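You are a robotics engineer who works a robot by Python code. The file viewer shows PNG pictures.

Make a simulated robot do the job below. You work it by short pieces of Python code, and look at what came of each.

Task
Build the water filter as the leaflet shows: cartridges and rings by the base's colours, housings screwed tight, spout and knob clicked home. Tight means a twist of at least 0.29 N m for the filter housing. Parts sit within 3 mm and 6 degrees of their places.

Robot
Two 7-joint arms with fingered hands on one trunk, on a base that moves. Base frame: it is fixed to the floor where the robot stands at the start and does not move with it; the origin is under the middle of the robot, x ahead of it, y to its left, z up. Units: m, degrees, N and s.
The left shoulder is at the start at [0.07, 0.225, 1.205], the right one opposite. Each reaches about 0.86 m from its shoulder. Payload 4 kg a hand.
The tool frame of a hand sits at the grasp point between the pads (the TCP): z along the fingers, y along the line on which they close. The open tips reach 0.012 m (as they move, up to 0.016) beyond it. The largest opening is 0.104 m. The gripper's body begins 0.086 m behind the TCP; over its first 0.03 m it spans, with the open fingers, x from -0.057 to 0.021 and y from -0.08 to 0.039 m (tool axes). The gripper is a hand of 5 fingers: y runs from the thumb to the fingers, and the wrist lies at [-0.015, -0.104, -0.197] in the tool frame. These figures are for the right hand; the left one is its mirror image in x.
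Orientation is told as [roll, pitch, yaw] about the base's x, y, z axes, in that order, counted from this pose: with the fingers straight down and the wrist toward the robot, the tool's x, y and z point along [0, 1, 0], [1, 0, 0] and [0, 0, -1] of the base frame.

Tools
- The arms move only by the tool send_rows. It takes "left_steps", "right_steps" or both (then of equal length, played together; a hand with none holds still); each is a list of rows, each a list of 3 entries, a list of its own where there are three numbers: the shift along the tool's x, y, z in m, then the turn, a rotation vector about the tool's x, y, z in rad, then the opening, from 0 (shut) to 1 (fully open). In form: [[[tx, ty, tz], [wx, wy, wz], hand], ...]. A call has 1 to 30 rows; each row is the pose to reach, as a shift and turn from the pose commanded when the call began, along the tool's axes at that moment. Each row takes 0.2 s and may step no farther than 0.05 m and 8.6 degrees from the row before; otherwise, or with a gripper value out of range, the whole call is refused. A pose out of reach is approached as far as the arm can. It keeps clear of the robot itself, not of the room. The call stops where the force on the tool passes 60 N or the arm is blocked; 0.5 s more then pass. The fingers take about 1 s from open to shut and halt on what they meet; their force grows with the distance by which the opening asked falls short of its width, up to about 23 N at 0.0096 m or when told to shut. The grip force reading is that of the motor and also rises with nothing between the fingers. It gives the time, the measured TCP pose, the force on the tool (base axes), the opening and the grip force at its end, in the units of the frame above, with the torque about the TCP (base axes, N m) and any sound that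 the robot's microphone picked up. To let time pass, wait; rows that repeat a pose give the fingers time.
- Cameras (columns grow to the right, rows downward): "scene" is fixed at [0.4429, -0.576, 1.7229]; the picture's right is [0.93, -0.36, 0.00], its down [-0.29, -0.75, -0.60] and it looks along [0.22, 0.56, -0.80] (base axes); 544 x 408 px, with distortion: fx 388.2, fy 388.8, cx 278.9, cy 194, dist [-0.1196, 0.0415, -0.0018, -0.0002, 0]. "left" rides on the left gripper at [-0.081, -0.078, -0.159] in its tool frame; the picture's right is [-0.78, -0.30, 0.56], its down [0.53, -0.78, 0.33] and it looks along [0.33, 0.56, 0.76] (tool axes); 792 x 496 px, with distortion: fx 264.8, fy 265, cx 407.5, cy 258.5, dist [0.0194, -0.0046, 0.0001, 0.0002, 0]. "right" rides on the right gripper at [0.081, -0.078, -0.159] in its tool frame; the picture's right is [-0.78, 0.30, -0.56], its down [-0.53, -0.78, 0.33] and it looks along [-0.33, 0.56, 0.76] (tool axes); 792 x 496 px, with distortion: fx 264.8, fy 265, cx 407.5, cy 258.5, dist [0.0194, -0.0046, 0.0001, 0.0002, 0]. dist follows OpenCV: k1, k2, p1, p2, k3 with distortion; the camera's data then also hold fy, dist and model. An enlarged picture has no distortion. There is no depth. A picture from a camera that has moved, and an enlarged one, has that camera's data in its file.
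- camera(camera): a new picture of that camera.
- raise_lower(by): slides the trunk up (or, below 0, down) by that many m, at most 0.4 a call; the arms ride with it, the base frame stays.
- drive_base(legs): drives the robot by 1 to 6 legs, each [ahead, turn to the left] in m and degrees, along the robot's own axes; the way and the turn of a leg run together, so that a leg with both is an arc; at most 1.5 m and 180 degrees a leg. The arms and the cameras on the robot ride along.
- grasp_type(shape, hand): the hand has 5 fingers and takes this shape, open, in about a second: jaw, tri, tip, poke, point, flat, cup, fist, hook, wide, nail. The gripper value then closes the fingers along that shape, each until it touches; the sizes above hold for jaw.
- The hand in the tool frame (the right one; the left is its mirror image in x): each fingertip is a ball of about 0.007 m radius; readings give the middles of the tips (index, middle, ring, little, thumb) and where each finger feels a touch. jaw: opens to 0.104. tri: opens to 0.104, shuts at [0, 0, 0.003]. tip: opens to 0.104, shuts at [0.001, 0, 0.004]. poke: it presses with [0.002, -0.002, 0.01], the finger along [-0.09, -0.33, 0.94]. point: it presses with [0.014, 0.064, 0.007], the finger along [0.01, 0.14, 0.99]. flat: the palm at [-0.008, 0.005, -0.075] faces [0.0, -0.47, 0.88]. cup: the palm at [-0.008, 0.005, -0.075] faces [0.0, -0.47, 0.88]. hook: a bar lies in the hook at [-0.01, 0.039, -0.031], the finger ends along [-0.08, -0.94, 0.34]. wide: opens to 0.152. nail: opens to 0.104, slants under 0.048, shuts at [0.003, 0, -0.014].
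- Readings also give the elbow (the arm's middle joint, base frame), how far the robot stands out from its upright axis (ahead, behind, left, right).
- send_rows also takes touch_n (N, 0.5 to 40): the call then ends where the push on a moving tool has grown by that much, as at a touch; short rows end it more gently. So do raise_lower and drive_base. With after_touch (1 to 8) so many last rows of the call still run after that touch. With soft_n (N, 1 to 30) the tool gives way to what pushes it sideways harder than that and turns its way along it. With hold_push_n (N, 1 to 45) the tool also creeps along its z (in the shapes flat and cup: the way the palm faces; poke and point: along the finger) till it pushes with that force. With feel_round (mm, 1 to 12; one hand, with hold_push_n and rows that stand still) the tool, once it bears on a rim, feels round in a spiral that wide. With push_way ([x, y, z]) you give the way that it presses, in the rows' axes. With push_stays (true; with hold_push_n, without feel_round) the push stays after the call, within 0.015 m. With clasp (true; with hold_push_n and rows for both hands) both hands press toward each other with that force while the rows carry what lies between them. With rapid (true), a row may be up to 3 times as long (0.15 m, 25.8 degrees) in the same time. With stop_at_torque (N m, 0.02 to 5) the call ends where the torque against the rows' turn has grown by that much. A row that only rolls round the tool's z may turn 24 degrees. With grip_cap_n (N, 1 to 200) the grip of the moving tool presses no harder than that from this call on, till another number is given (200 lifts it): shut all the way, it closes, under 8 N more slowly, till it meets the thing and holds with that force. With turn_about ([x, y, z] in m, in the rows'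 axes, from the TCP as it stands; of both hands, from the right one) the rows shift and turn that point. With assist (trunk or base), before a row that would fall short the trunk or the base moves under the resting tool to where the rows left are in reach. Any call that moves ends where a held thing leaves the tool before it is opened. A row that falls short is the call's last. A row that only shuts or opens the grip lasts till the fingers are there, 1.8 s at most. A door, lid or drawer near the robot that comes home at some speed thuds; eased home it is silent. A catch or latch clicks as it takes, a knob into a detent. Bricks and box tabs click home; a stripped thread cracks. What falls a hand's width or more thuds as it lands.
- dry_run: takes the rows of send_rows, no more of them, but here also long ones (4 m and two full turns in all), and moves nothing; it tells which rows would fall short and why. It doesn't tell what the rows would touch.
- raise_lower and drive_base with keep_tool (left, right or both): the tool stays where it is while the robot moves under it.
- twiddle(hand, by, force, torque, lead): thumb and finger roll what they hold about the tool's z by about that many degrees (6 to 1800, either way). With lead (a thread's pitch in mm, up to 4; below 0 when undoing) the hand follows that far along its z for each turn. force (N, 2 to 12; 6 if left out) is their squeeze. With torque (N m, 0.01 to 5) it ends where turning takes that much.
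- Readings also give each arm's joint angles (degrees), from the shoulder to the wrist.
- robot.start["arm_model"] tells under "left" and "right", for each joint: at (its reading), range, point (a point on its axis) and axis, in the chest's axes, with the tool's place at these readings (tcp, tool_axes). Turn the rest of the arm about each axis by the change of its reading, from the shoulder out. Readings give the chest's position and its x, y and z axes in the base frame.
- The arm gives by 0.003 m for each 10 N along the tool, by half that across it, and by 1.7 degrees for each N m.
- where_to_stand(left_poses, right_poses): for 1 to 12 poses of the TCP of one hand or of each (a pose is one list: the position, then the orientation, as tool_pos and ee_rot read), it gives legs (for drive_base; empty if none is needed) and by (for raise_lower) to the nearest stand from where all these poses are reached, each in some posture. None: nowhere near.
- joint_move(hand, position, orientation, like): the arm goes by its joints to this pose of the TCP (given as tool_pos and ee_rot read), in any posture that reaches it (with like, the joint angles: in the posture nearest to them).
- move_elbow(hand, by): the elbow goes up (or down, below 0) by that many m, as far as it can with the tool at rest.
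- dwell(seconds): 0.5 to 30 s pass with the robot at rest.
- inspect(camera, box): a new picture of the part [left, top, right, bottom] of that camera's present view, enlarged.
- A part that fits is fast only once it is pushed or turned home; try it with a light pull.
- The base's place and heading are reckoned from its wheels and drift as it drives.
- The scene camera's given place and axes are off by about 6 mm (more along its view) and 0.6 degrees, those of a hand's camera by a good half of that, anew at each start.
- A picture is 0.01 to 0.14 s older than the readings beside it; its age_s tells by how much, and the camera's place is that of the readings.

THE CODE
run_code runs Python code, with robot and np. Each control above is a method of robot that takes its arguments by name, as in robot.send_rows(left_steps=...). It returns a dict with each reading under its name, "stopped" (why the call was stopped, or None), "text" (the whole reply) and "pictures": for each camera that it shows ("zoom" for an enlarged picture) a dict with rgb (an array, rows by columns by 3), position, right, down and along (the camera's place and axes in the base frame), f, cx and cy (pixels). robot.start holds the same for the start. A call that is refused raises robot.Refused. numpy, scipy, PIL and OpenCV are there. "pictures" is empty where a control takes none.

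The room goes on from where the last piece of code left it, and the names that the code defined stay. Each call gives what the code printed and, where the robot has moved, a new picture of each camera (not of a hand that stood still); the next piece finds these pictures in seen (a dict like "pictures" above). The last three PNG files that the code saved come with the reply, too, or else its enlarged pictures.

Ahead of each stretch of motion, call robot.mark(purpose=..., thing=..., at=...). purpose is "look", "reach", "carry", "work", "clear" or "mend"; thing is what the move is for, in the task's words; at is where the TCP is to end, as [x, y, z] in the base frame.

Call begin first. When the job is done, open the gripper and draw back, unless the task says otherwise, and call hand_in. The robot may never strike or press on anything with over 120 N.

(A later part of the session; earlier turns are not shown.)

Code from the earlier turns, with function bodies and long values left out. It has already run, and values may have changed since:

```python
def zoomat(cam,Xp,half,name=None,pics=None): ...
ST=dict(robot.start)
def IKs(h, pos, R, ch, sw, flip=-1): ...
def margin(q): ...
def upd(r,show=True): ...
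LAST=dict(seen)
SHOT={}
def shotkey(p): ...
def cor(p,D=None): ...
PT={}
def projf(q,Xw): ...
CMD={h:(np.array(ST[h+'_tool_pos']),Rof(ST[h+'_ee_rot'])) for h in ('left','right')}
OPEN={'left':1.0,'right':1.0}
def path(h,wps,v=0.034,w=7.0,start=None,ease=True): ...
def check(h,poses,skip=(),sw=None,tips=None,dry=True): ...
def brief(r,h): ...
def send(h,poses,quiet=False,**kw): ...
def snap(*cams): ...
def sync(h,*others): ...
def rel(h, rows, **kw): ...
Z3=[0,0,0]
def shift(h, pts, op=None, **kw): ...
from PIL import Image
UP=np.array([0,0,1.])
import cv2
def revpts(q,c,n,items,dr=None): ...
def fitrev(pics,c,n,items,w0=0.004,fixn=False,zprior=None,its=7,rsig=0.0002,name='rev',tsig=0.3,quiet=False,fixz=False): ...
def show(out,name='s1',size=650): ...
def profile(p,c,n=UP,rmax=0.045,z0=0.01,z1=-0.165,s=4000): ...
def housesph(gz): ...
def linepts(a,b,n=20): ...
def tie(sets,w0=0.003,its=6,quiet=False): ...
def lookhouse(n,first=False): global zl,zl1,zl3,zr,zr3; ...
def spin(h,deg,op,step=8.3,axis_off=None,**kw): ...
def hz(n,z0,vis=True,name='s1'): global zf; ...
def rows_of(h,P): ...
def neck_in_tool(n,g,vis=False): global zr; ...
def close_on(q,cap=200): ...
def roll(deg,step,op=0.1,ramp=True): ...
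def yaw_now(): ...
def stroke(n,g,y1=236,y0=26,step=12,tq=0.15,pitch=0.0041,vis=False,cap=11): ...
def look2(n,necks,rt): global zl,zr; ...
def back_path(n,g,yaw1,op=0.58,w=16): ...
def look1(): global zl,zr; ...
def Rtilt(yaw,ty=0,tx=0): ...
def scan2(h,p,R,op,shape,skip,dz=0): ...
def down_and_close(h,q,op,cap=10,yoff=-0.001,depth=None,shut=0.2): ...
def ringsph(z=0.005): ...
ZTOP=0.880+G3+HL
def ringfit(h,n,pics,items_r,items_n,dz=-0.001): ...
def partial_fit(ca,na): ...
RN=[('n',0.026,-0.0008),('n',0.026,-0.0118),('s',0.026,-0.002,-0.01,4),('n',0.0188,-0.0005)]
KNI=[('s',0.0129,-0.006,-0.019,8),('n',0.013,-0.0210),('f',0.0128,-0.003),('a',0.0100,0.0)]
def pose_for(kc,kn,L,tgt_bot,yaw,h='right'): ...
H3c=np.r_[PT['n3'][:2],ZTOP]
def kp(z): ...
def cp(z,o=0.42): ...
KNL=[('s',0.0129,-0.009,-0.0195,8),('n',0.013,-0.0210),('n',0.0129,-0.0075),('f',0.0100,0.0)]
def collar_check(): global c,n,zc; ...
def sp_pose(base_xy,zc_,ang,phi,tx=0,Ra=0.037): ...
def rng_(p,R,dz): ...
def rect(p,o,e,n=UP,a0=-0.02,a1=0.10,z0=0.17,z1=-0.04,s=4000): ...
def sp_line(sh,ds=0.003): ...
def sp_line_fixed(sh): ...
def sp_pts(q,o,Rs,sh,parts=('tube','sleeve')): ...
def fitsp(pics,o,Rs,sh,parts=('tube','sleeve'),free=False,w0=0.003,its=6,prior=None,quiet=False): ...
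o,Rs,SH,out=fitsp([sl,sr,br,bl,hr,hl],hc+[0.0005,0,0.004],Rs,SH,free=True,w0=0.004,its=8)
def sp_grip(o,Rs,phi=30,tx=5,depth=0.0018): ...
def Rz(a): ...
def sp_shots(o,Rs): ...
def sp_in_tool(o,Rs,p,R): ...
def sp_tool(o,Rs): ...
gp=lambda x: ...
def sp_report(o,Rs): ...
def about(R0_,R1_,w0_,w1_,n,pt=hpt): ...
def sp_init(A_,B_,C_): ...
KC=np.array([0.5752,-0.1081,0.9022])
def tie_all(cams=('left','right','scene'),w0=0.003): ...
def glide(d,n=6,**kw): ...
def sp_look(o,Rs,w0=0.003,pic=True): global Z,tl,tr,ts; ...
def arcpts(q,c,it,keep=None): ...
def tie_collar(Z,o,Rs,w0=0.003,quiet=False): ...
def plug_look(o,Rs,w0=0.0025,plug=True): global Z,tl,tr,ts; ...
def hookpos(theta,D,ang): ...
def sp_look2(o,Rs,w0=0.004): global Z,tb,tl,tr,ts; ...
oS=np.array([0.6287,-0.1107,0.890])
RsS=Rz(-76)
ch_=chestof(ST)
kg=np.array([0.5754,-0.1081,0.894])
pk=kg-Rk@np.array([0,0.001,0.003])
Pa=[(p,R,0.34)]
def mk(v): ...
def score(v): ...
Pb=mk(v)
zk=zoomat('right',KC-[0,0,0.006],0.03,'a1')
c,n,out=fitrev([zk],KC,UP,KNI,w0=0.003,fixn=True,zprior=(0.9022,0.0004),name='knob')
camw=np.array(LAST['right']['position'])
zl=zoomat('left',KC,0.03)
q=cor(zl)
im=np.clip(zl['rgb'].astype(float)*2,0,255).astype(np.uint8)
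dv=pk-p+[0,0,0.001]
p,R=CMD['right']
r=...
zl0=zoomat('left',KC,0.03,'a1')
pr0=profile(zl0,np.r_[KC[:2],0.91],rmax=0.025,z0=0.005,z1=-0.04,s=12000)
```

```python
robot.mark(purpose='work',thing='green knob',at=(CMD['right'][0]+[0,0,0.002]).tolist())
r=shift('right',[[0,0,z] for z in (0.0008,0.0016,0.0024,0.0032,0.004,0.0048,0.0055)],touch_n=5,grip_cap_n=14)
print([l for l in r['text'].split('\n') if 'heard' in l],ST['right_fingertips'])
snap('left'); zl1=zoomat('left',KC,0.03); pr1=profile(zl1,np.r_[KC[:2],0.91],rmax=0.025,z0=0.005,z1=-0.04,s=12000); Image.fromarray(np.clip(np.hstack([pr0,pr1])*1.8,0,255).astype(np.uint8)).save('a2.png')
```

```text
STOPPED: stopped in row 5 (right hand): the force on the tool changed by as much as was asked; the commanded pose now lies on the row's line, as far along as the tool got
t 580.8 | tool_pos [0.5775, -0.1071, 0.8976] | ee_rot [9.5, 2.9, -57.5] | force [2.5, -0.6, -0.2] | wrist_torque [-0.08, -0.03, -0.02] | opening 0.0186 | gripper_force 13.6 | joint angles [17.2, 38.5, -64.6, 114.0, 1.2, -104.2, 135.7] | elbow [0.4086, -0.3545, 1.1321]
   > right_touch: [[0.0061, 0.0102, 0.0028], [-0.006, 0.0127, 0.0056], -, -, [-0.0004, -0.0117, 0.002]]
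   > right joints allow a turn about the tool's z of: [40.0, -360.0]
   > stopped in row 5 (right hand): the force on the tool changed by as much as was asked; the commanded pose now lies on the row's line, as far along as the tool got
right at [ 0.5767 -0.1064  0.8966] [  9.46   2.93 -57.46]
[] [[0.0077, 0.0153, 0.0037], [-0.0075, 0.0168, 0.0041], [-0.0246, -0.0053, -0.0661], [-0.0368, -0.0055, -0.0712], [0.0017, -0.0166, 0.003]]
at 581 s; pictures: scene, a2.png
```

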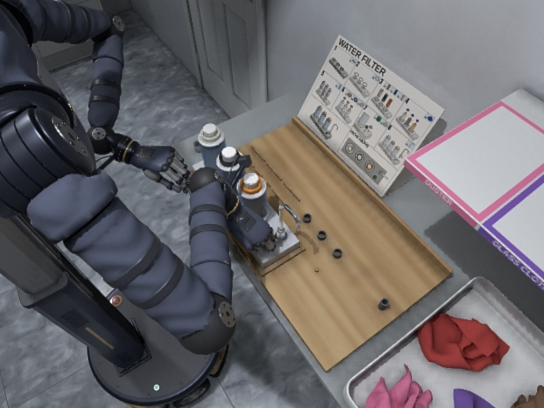

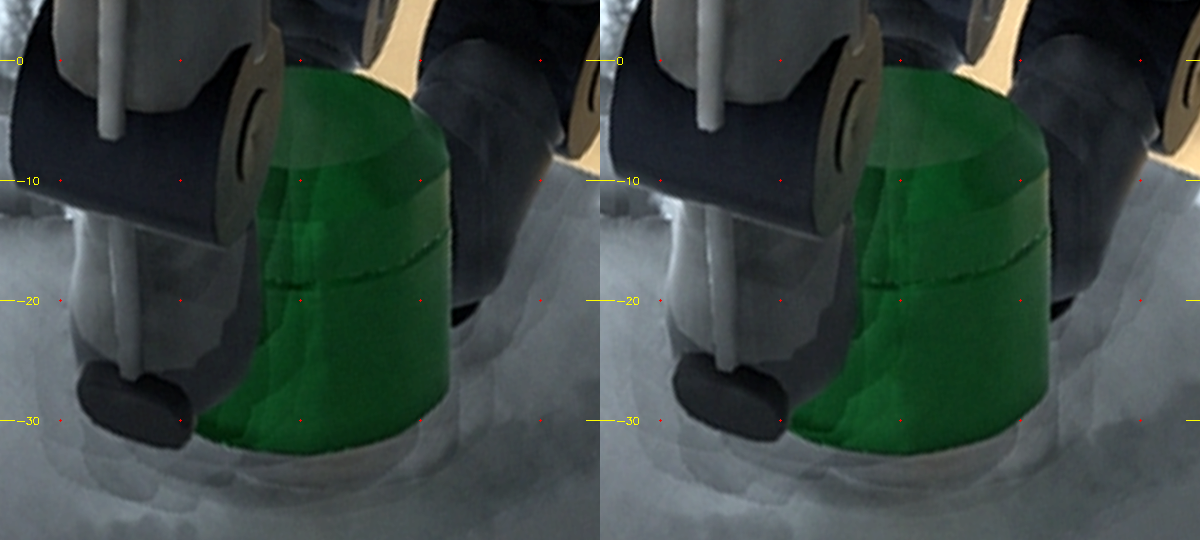

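```python
p,R=CMD['right']
Pa=[(p,R,0.40)]; OPEN['right']=0.40
Pb=path('right',[(p+[-0.001,-0.001,0.022],R,0.41),([0.553,-0.14,0.955],Rtilt(-52,10,8),0.5),([0.545,-0.25,0.975],Rtilt(-38,4,10),0.8),([0.56,-0.38,0.975],Rtilt(-25,0,8),1.0)],v=0.032,w=7); OPEN['right']=0.0
print([int(margin(IKs('right',a_,b_,ch_,-68))) for a_,b_,_ in Pb]); check('right',Pa+Pb,skip=('table','stem'),sw=-68)
pl_,Rl_=CMD['left']; Pl=path('left',[(pl_+[-0.035,0.045,0.0],Rl_,1.0)],v=0.012); check('left',Pl,skip=('table',)); print(len(Pb),len(Pl))
```

```text
[9, 9, 13, 10, 8, 8, 9, 11, 13, 16, 19, 20]
13 rows; clearance: [('hand', 'base', 0.0014, 0, 39), ('hand', 'knob', 0.0065, 0, 39), ('hand', 'collar', 0.0119, 0, 25), ('hand', 'H3', 0.0133, 1, 29), ('hand', 'spout', 0.0233, 2, 25), ('arm', 'H3', 0.0582, 0, 14)]
end q [-42.  40.  28. 124.  28. -69.  45.]
dry: every row is in reach
right fingertips at the last pose, as now bent (base frame): [[0.575, -0.38, 0.969], [0.57, -0.396, 0.968], [0.551, -0.406, 1.041], [0.547, -0.417, 1.046], [0.543, -0.373, 0.974]]
7 rows; clearance: [('hand', 'H2', 0.069, 1, 39), ('hand', 'H1', 0.0699, 0, 45), ('hand', 'otherarm', 0.0771, 0, 0), ('hand', 'base', 0.107, 0, 39), ('arm', 'H1', 0.1929, 0, 13), ('arm', 'otherarm', 0.2301, 0, 0)]
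end q [  43.   47. -126.  128.  -65.  -56.  102.]
dry: every row is in reach
left fingertips at the last pose, as now bent (base frame): [[0.403, 0.088, 0.978], [0.414, 0.102, 0.977], [0.383, 0.145, 1.015], [0.386, 0.157, 1.02], [0.387, 0.111, 0.961]]
12 7
at 581 s; pictures: scene
```

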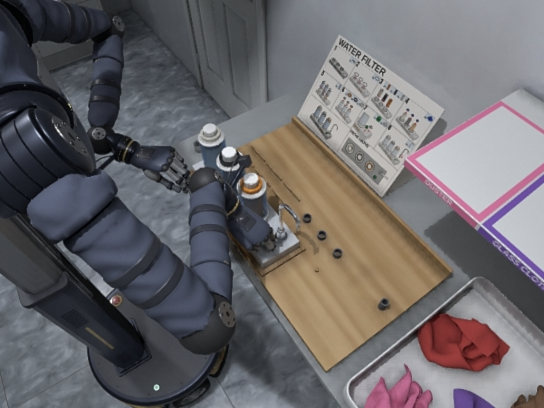

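```python
robot.mark(purpose='clear',thing='green knob',at=[0.56,-0.38,0.975])
r=send('right',Pa); print(r.get('right_touch'),[l for l in r['text'].split('\n') if 'heard' in l])
if not r['stopped'] and ST['right_opening']>0.036:
    Pl2=Pl+[Pl[-1]]*(len(Pb)-len(Pl))
    r=robot.send_rows(right_steps=rows_of('right',Pb),left_steps=rows_of('left',Pl2)); upd(r,False); OPEN['left']=OPEN['right']=1.0
    print(r['stopped'],[l for l in r['text'].split('\n') if 'heard' in l]); brief(r,'right'); brief(r,'left')
sync('right'); sync('left','scene')
fs=zoomat('scene',np.array([0.59,0.0,0.96]),0.19,'a1'); fl=zoomat('left',np.array([0.59,-0.03,0.96]),0.15,'a2'); fr=zoomat('right',np.array([0.60,-0.06,0.96]),0.15,'a3')
```

```text
t 582.5 | tool_pos [0.5763, -0.1085, 0.897] | ee_rot [9.5, 2.9, -57.5] | force [-0.1, 0.3, 0.2] | wrist_torque [0.0, 0.0, 0.03] | opening 0.0408 | gripper_force 0.0 | joint angles [17.1, 38.7, -64.6, 114.3, 1.3, -104.2, 135.7] | elbow [0.41, -0.3529, 1.1334]
   > left_mean force: [0.01, 0.26, 0.25]
   > right_mean force: [0.79, -0.12, -0.4]
   > right joints allow a turn about the tool's z of: [40.0, -360.0]
   cmd [ 0.5767 -0.1064  0.8966] [  9.46   2.93 -57.46]
None []
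None []
t 585.4 | tool_pos [0.5574, -0.382, 0.9745] | ee_rot [0.3, 7.9, -25.4] | force [-0.3, 0.3, 0.0] | wrist_torque [0.02, -0.01, 0.0] | opening 0.1016 | gripper_force 0.0 | joint angles [4.3, 100.9, -60.9, 123.8, 15.6, -42.1, 115.5] | elbow [0.3615, -0.5051, 1.4323]
   > left joints allow a turn about the tool's z of: [90.0, -130.0]
   > right joints allow a turn about the tool's z of: [110.0, -360.0]
t 585.4 | tool_pos [0.3972, 0.1047, 0.9728] | ee_rot [0.2, -33.1, -36.0] | force [0.6, 0.5, 0.3] | wrist_torque [0.03, -0.02, 0.02] | opening 0.0969 | gripper_force 0.1 | joint angles [44.0, 46.7, -127.8, 128.0, -65.1, -57.2, 102.6] | elbow [0.276, 0.5107, 1.2072]
   > left joints allow a turn about the tool's z of: [90.0, -130.0]
   > right joints allow a turn about the tool's z of: [110.0, -360.0]
right at [ 0.557  -0.3811  0.974 ] [  0.25   7.83 -25.19]
left at [0.3976 0.1039 0.9721] [  0.25 -33.11 -36.01]
Traceback (most recent call last):
  File "code317", line 8, in <module>
    fs=zoomat('scene',np.array([0.59,0.0,0.96]),0.19,'a1'); fl=zoomat('left',np.array([0.59,-0.03,0.96]),0.15,'a2'); fr=zoomat('right',np.array([0.60,-0.06,0.96]),0.15,'a3')
                                                                                                                        ~~~~~~^^^^^^^^^^^^^^^^^^^^^^^^^^^^^^^^^^^^^^^^^^^^^^^
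  File "code8", line 11, in zoomat
    return zoom(cam,box,name)
  File "code7", line 17, in zoom
    r=robot.inspect(camera=cam,box=[float(b) for b in box])
Refused: 2720.608703132386 is not a number from 0 to 792
at 586 s; pictures: scene, right, left, a1.png, a2.png
```

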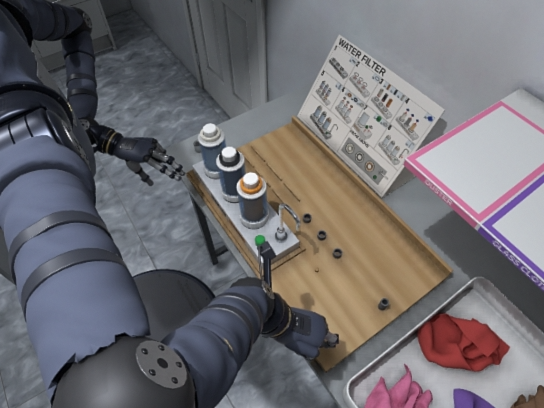

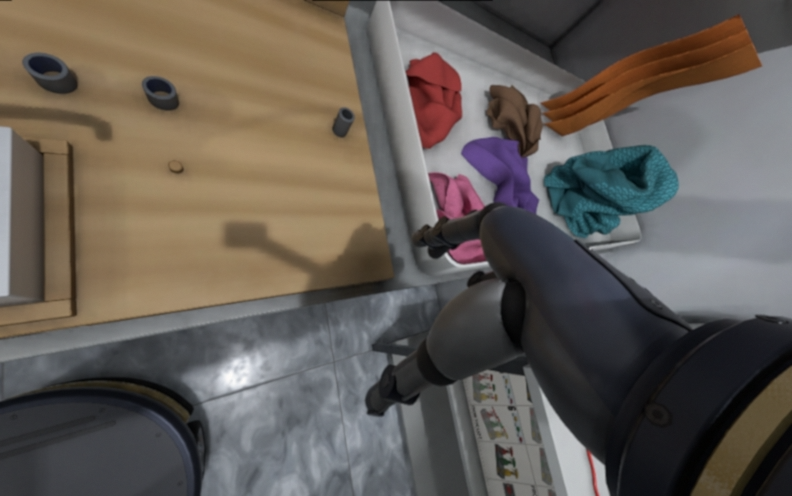

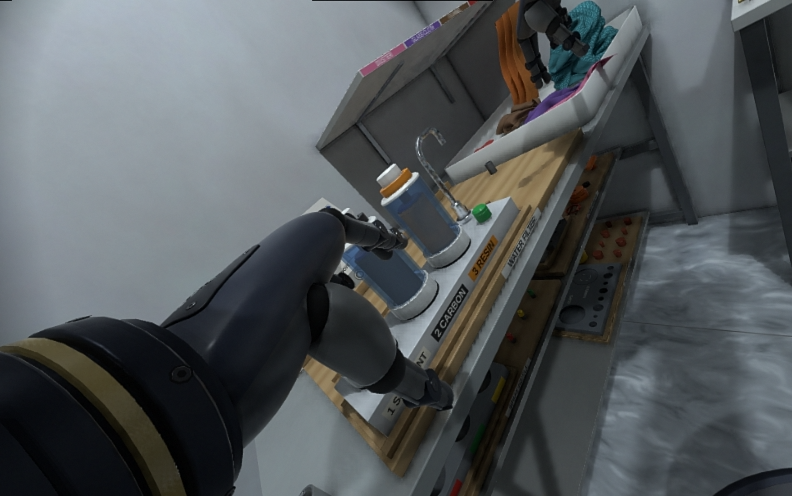

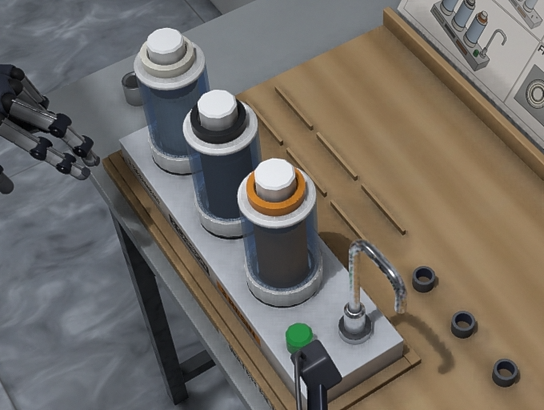

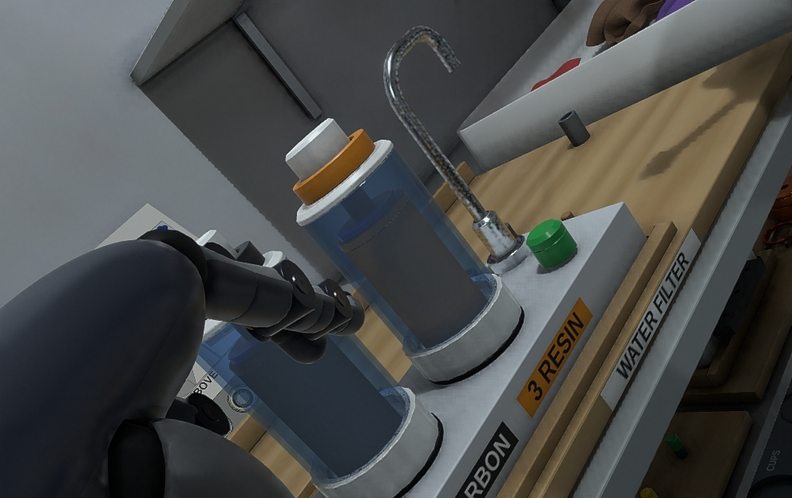

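```python
snap('left','scene')
tl=zoomat('left',np.array([0.632,-0.125,0.975]),0.10); ts=zoomat('scene',np.array([0.635,-0.14,0.97]),0.10); zl=zoomat('left',np.array([0.61,-0.11,0.90]),0.04,'a3'); zs=zoomat('scene',np.array([0.61,-0.11,0.90]),0.045)
SHOT.pop(shotkey(zl),None); tie([(zl,[(KC,KNL)])],w0=0.004)
oF,RF,_,out=fitsp([tl,ts,zl,zs],oS,RsS,SH,parts=[('tube',),('tube',),('sleeve',),('sleeve',)],w0=0.003,its=8)
print('base axis %.1f'%np.degrees(np.arctan2(*(PT['n3']-PT['n1'])[[1,0]])))
ims=[]
for k,nm in (('n1','white'),('n2','black'),('n3','orange')):
    c0=np.r_[PT[k][:2],1.0255]; z=zoomat('scene',c0,0.03)
    c,n,o_=fitrev([z],c0,UP,RN,w0=0.0012,zprior=(1.0255,0.0005),name=nm,tsig=0.05); print('   off %.1f mm'%(np.linalg.norm((c-c0)[:2])*1000))
    ims.append(cv2.resize(z['rgb'],(480,360)))
Image.fromarray(np.hstack(ims)).save('a1.png')
Image.fromarray(np.hstack([cv2.resize(zs['rgb'],(720,540)),cv2.resize(ts['rgb'],(720,540))])).save('a2.png')
```

```text
tie [-0.17  0.35 -0.92  1.75  2.31  0.51] [0.82]
spout o [ 0.6283 -0.1102  0.8888] axis [-0.0026 -0.003   1.    ] tilt 0.2 dir -74.7 sh [0.1504 0.0302 0.0658 0.0192 0.1122 0.0047 0.0099] [0.74, 0.64, 0.92, 0.94]
base axis -76.9
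white c [0.5405 0.1683 1.0255] n [0.0005 0.0131 0.9999] tilt 0.7 inl [np.float64(0.93)] dr [[-0.1, -0.11, -0.07, 0.4]]
   off 2.3 mm
black c [0.5629 0.0698 1.0254] n [-0.003  -0.0131  0.9999] tilt 0.8 inl [np.float64(0.85)] dr [[-0.1, -0.13, -0.13, 0.33]]
   off 1.8 mm
orange c [ 0.5861 -0.0285  1.0255] n [-0.0035  0.0031  1.    ] tilt 0.3 inl [np.float64(0.96)] dr [[-0.06, -0.12, -0.11, 0.45]]
   off 1.3 mm
at 592 s; pictures: a3.png, a1.png, a2.png
```

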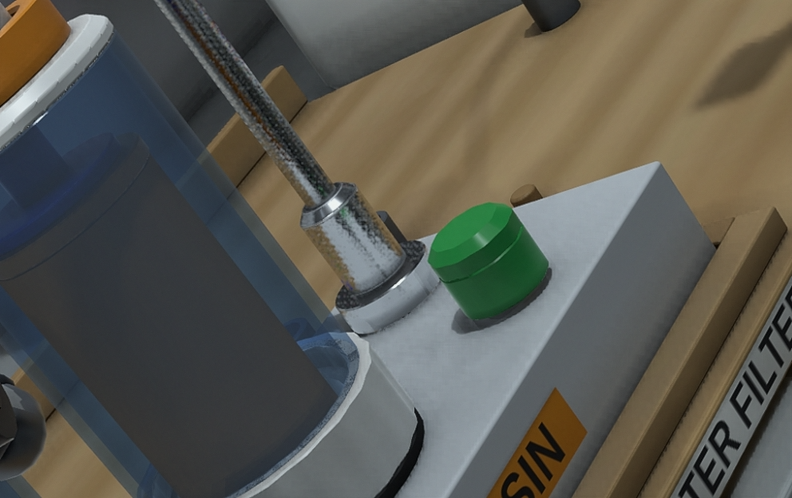

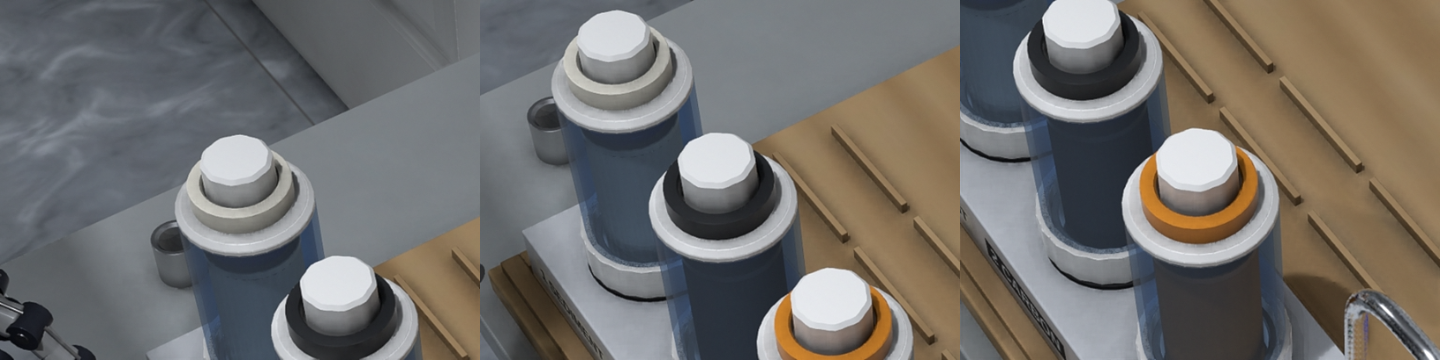

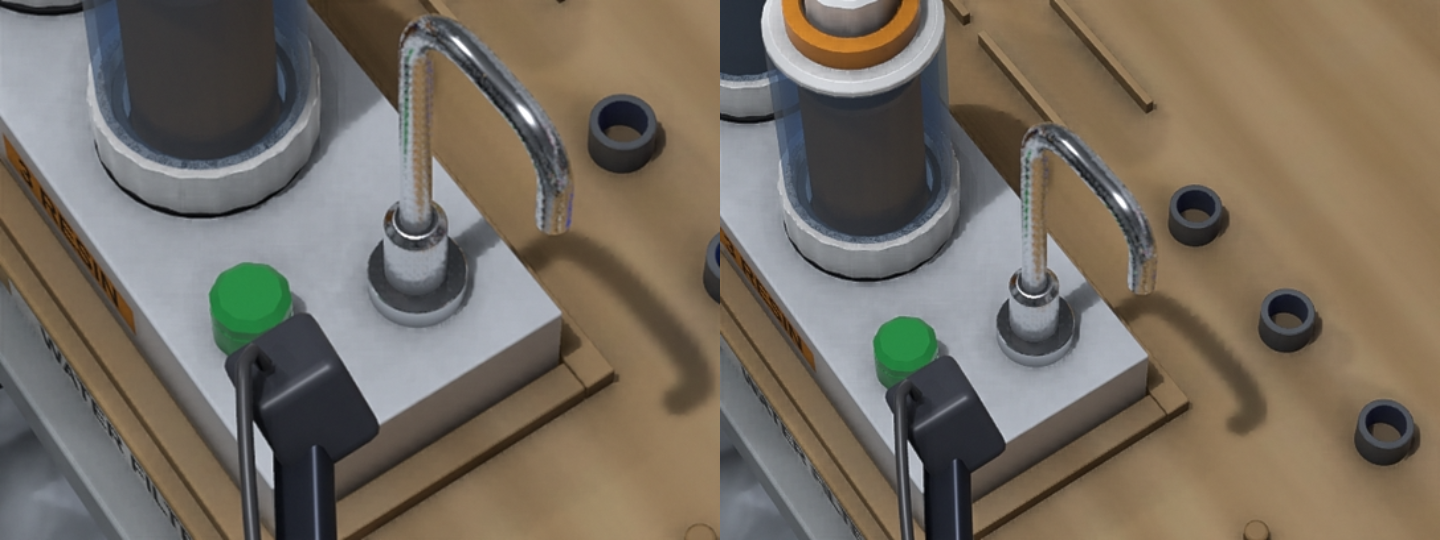

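```python
for k,nm in (('n1','white'),('n2','black'),('n3','orange')):
    c0=np.r_[PT[k][:2],1.0255]+[-0.0012,0.0006,0]; z=zoomat('scene',c0,0.03)
    cr,_,_=fitrev([z],c0,UP,RN,w0=0.0012,fixn=True,zprior=(1.0255,0.0001),name=nm,quiet=True)
    ch,_,o_=fitrev([z],c0+[0,0,0.015],UP,[('f',0.0172,-0.001),('n',0.035,-0.032)],w0=0.0015,fixn=True,zprior=(ZTOP,0.0001),name='housing',quiet=True)
    print(nm,'ring - housing (mm)',((cr-ch)[:2]*1000).round(1),'inliers',round(float(o_[0][1]['inl'].mean()),2))
```

```text
white ring - housing (mm) [-0.3 -0.6] inliers 0.7
black ring - housing (mm) [-0.7 -0.4] inliers 0.8
orange ring - housing (mm) [-0.2 -1. ] inliers 0.67
at 597 s; pictures: 1717_zoom.png, 1718_zoom.png, 1719_zoom.png
```

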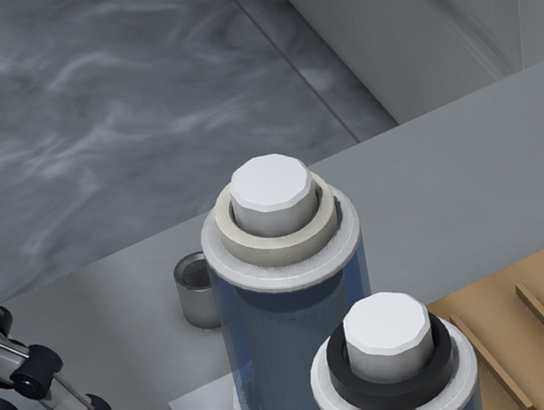

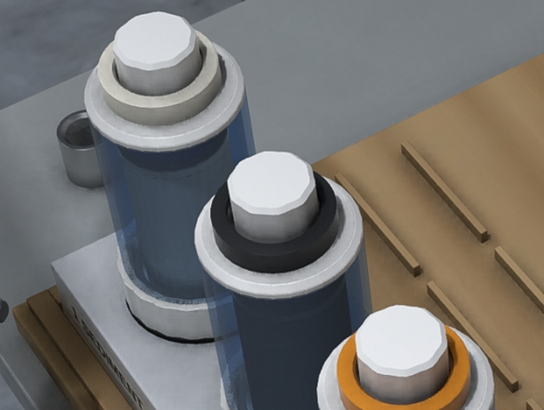

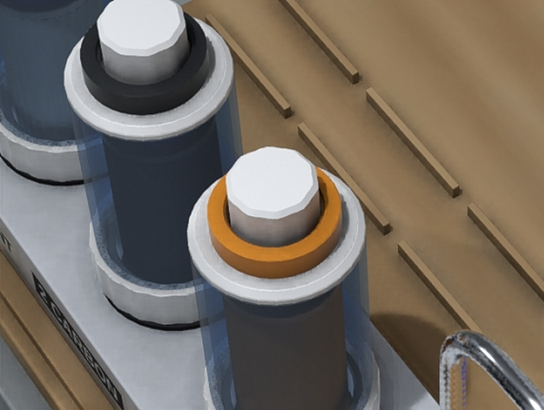

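Request:
hand_in()

```text
Handed in.
```

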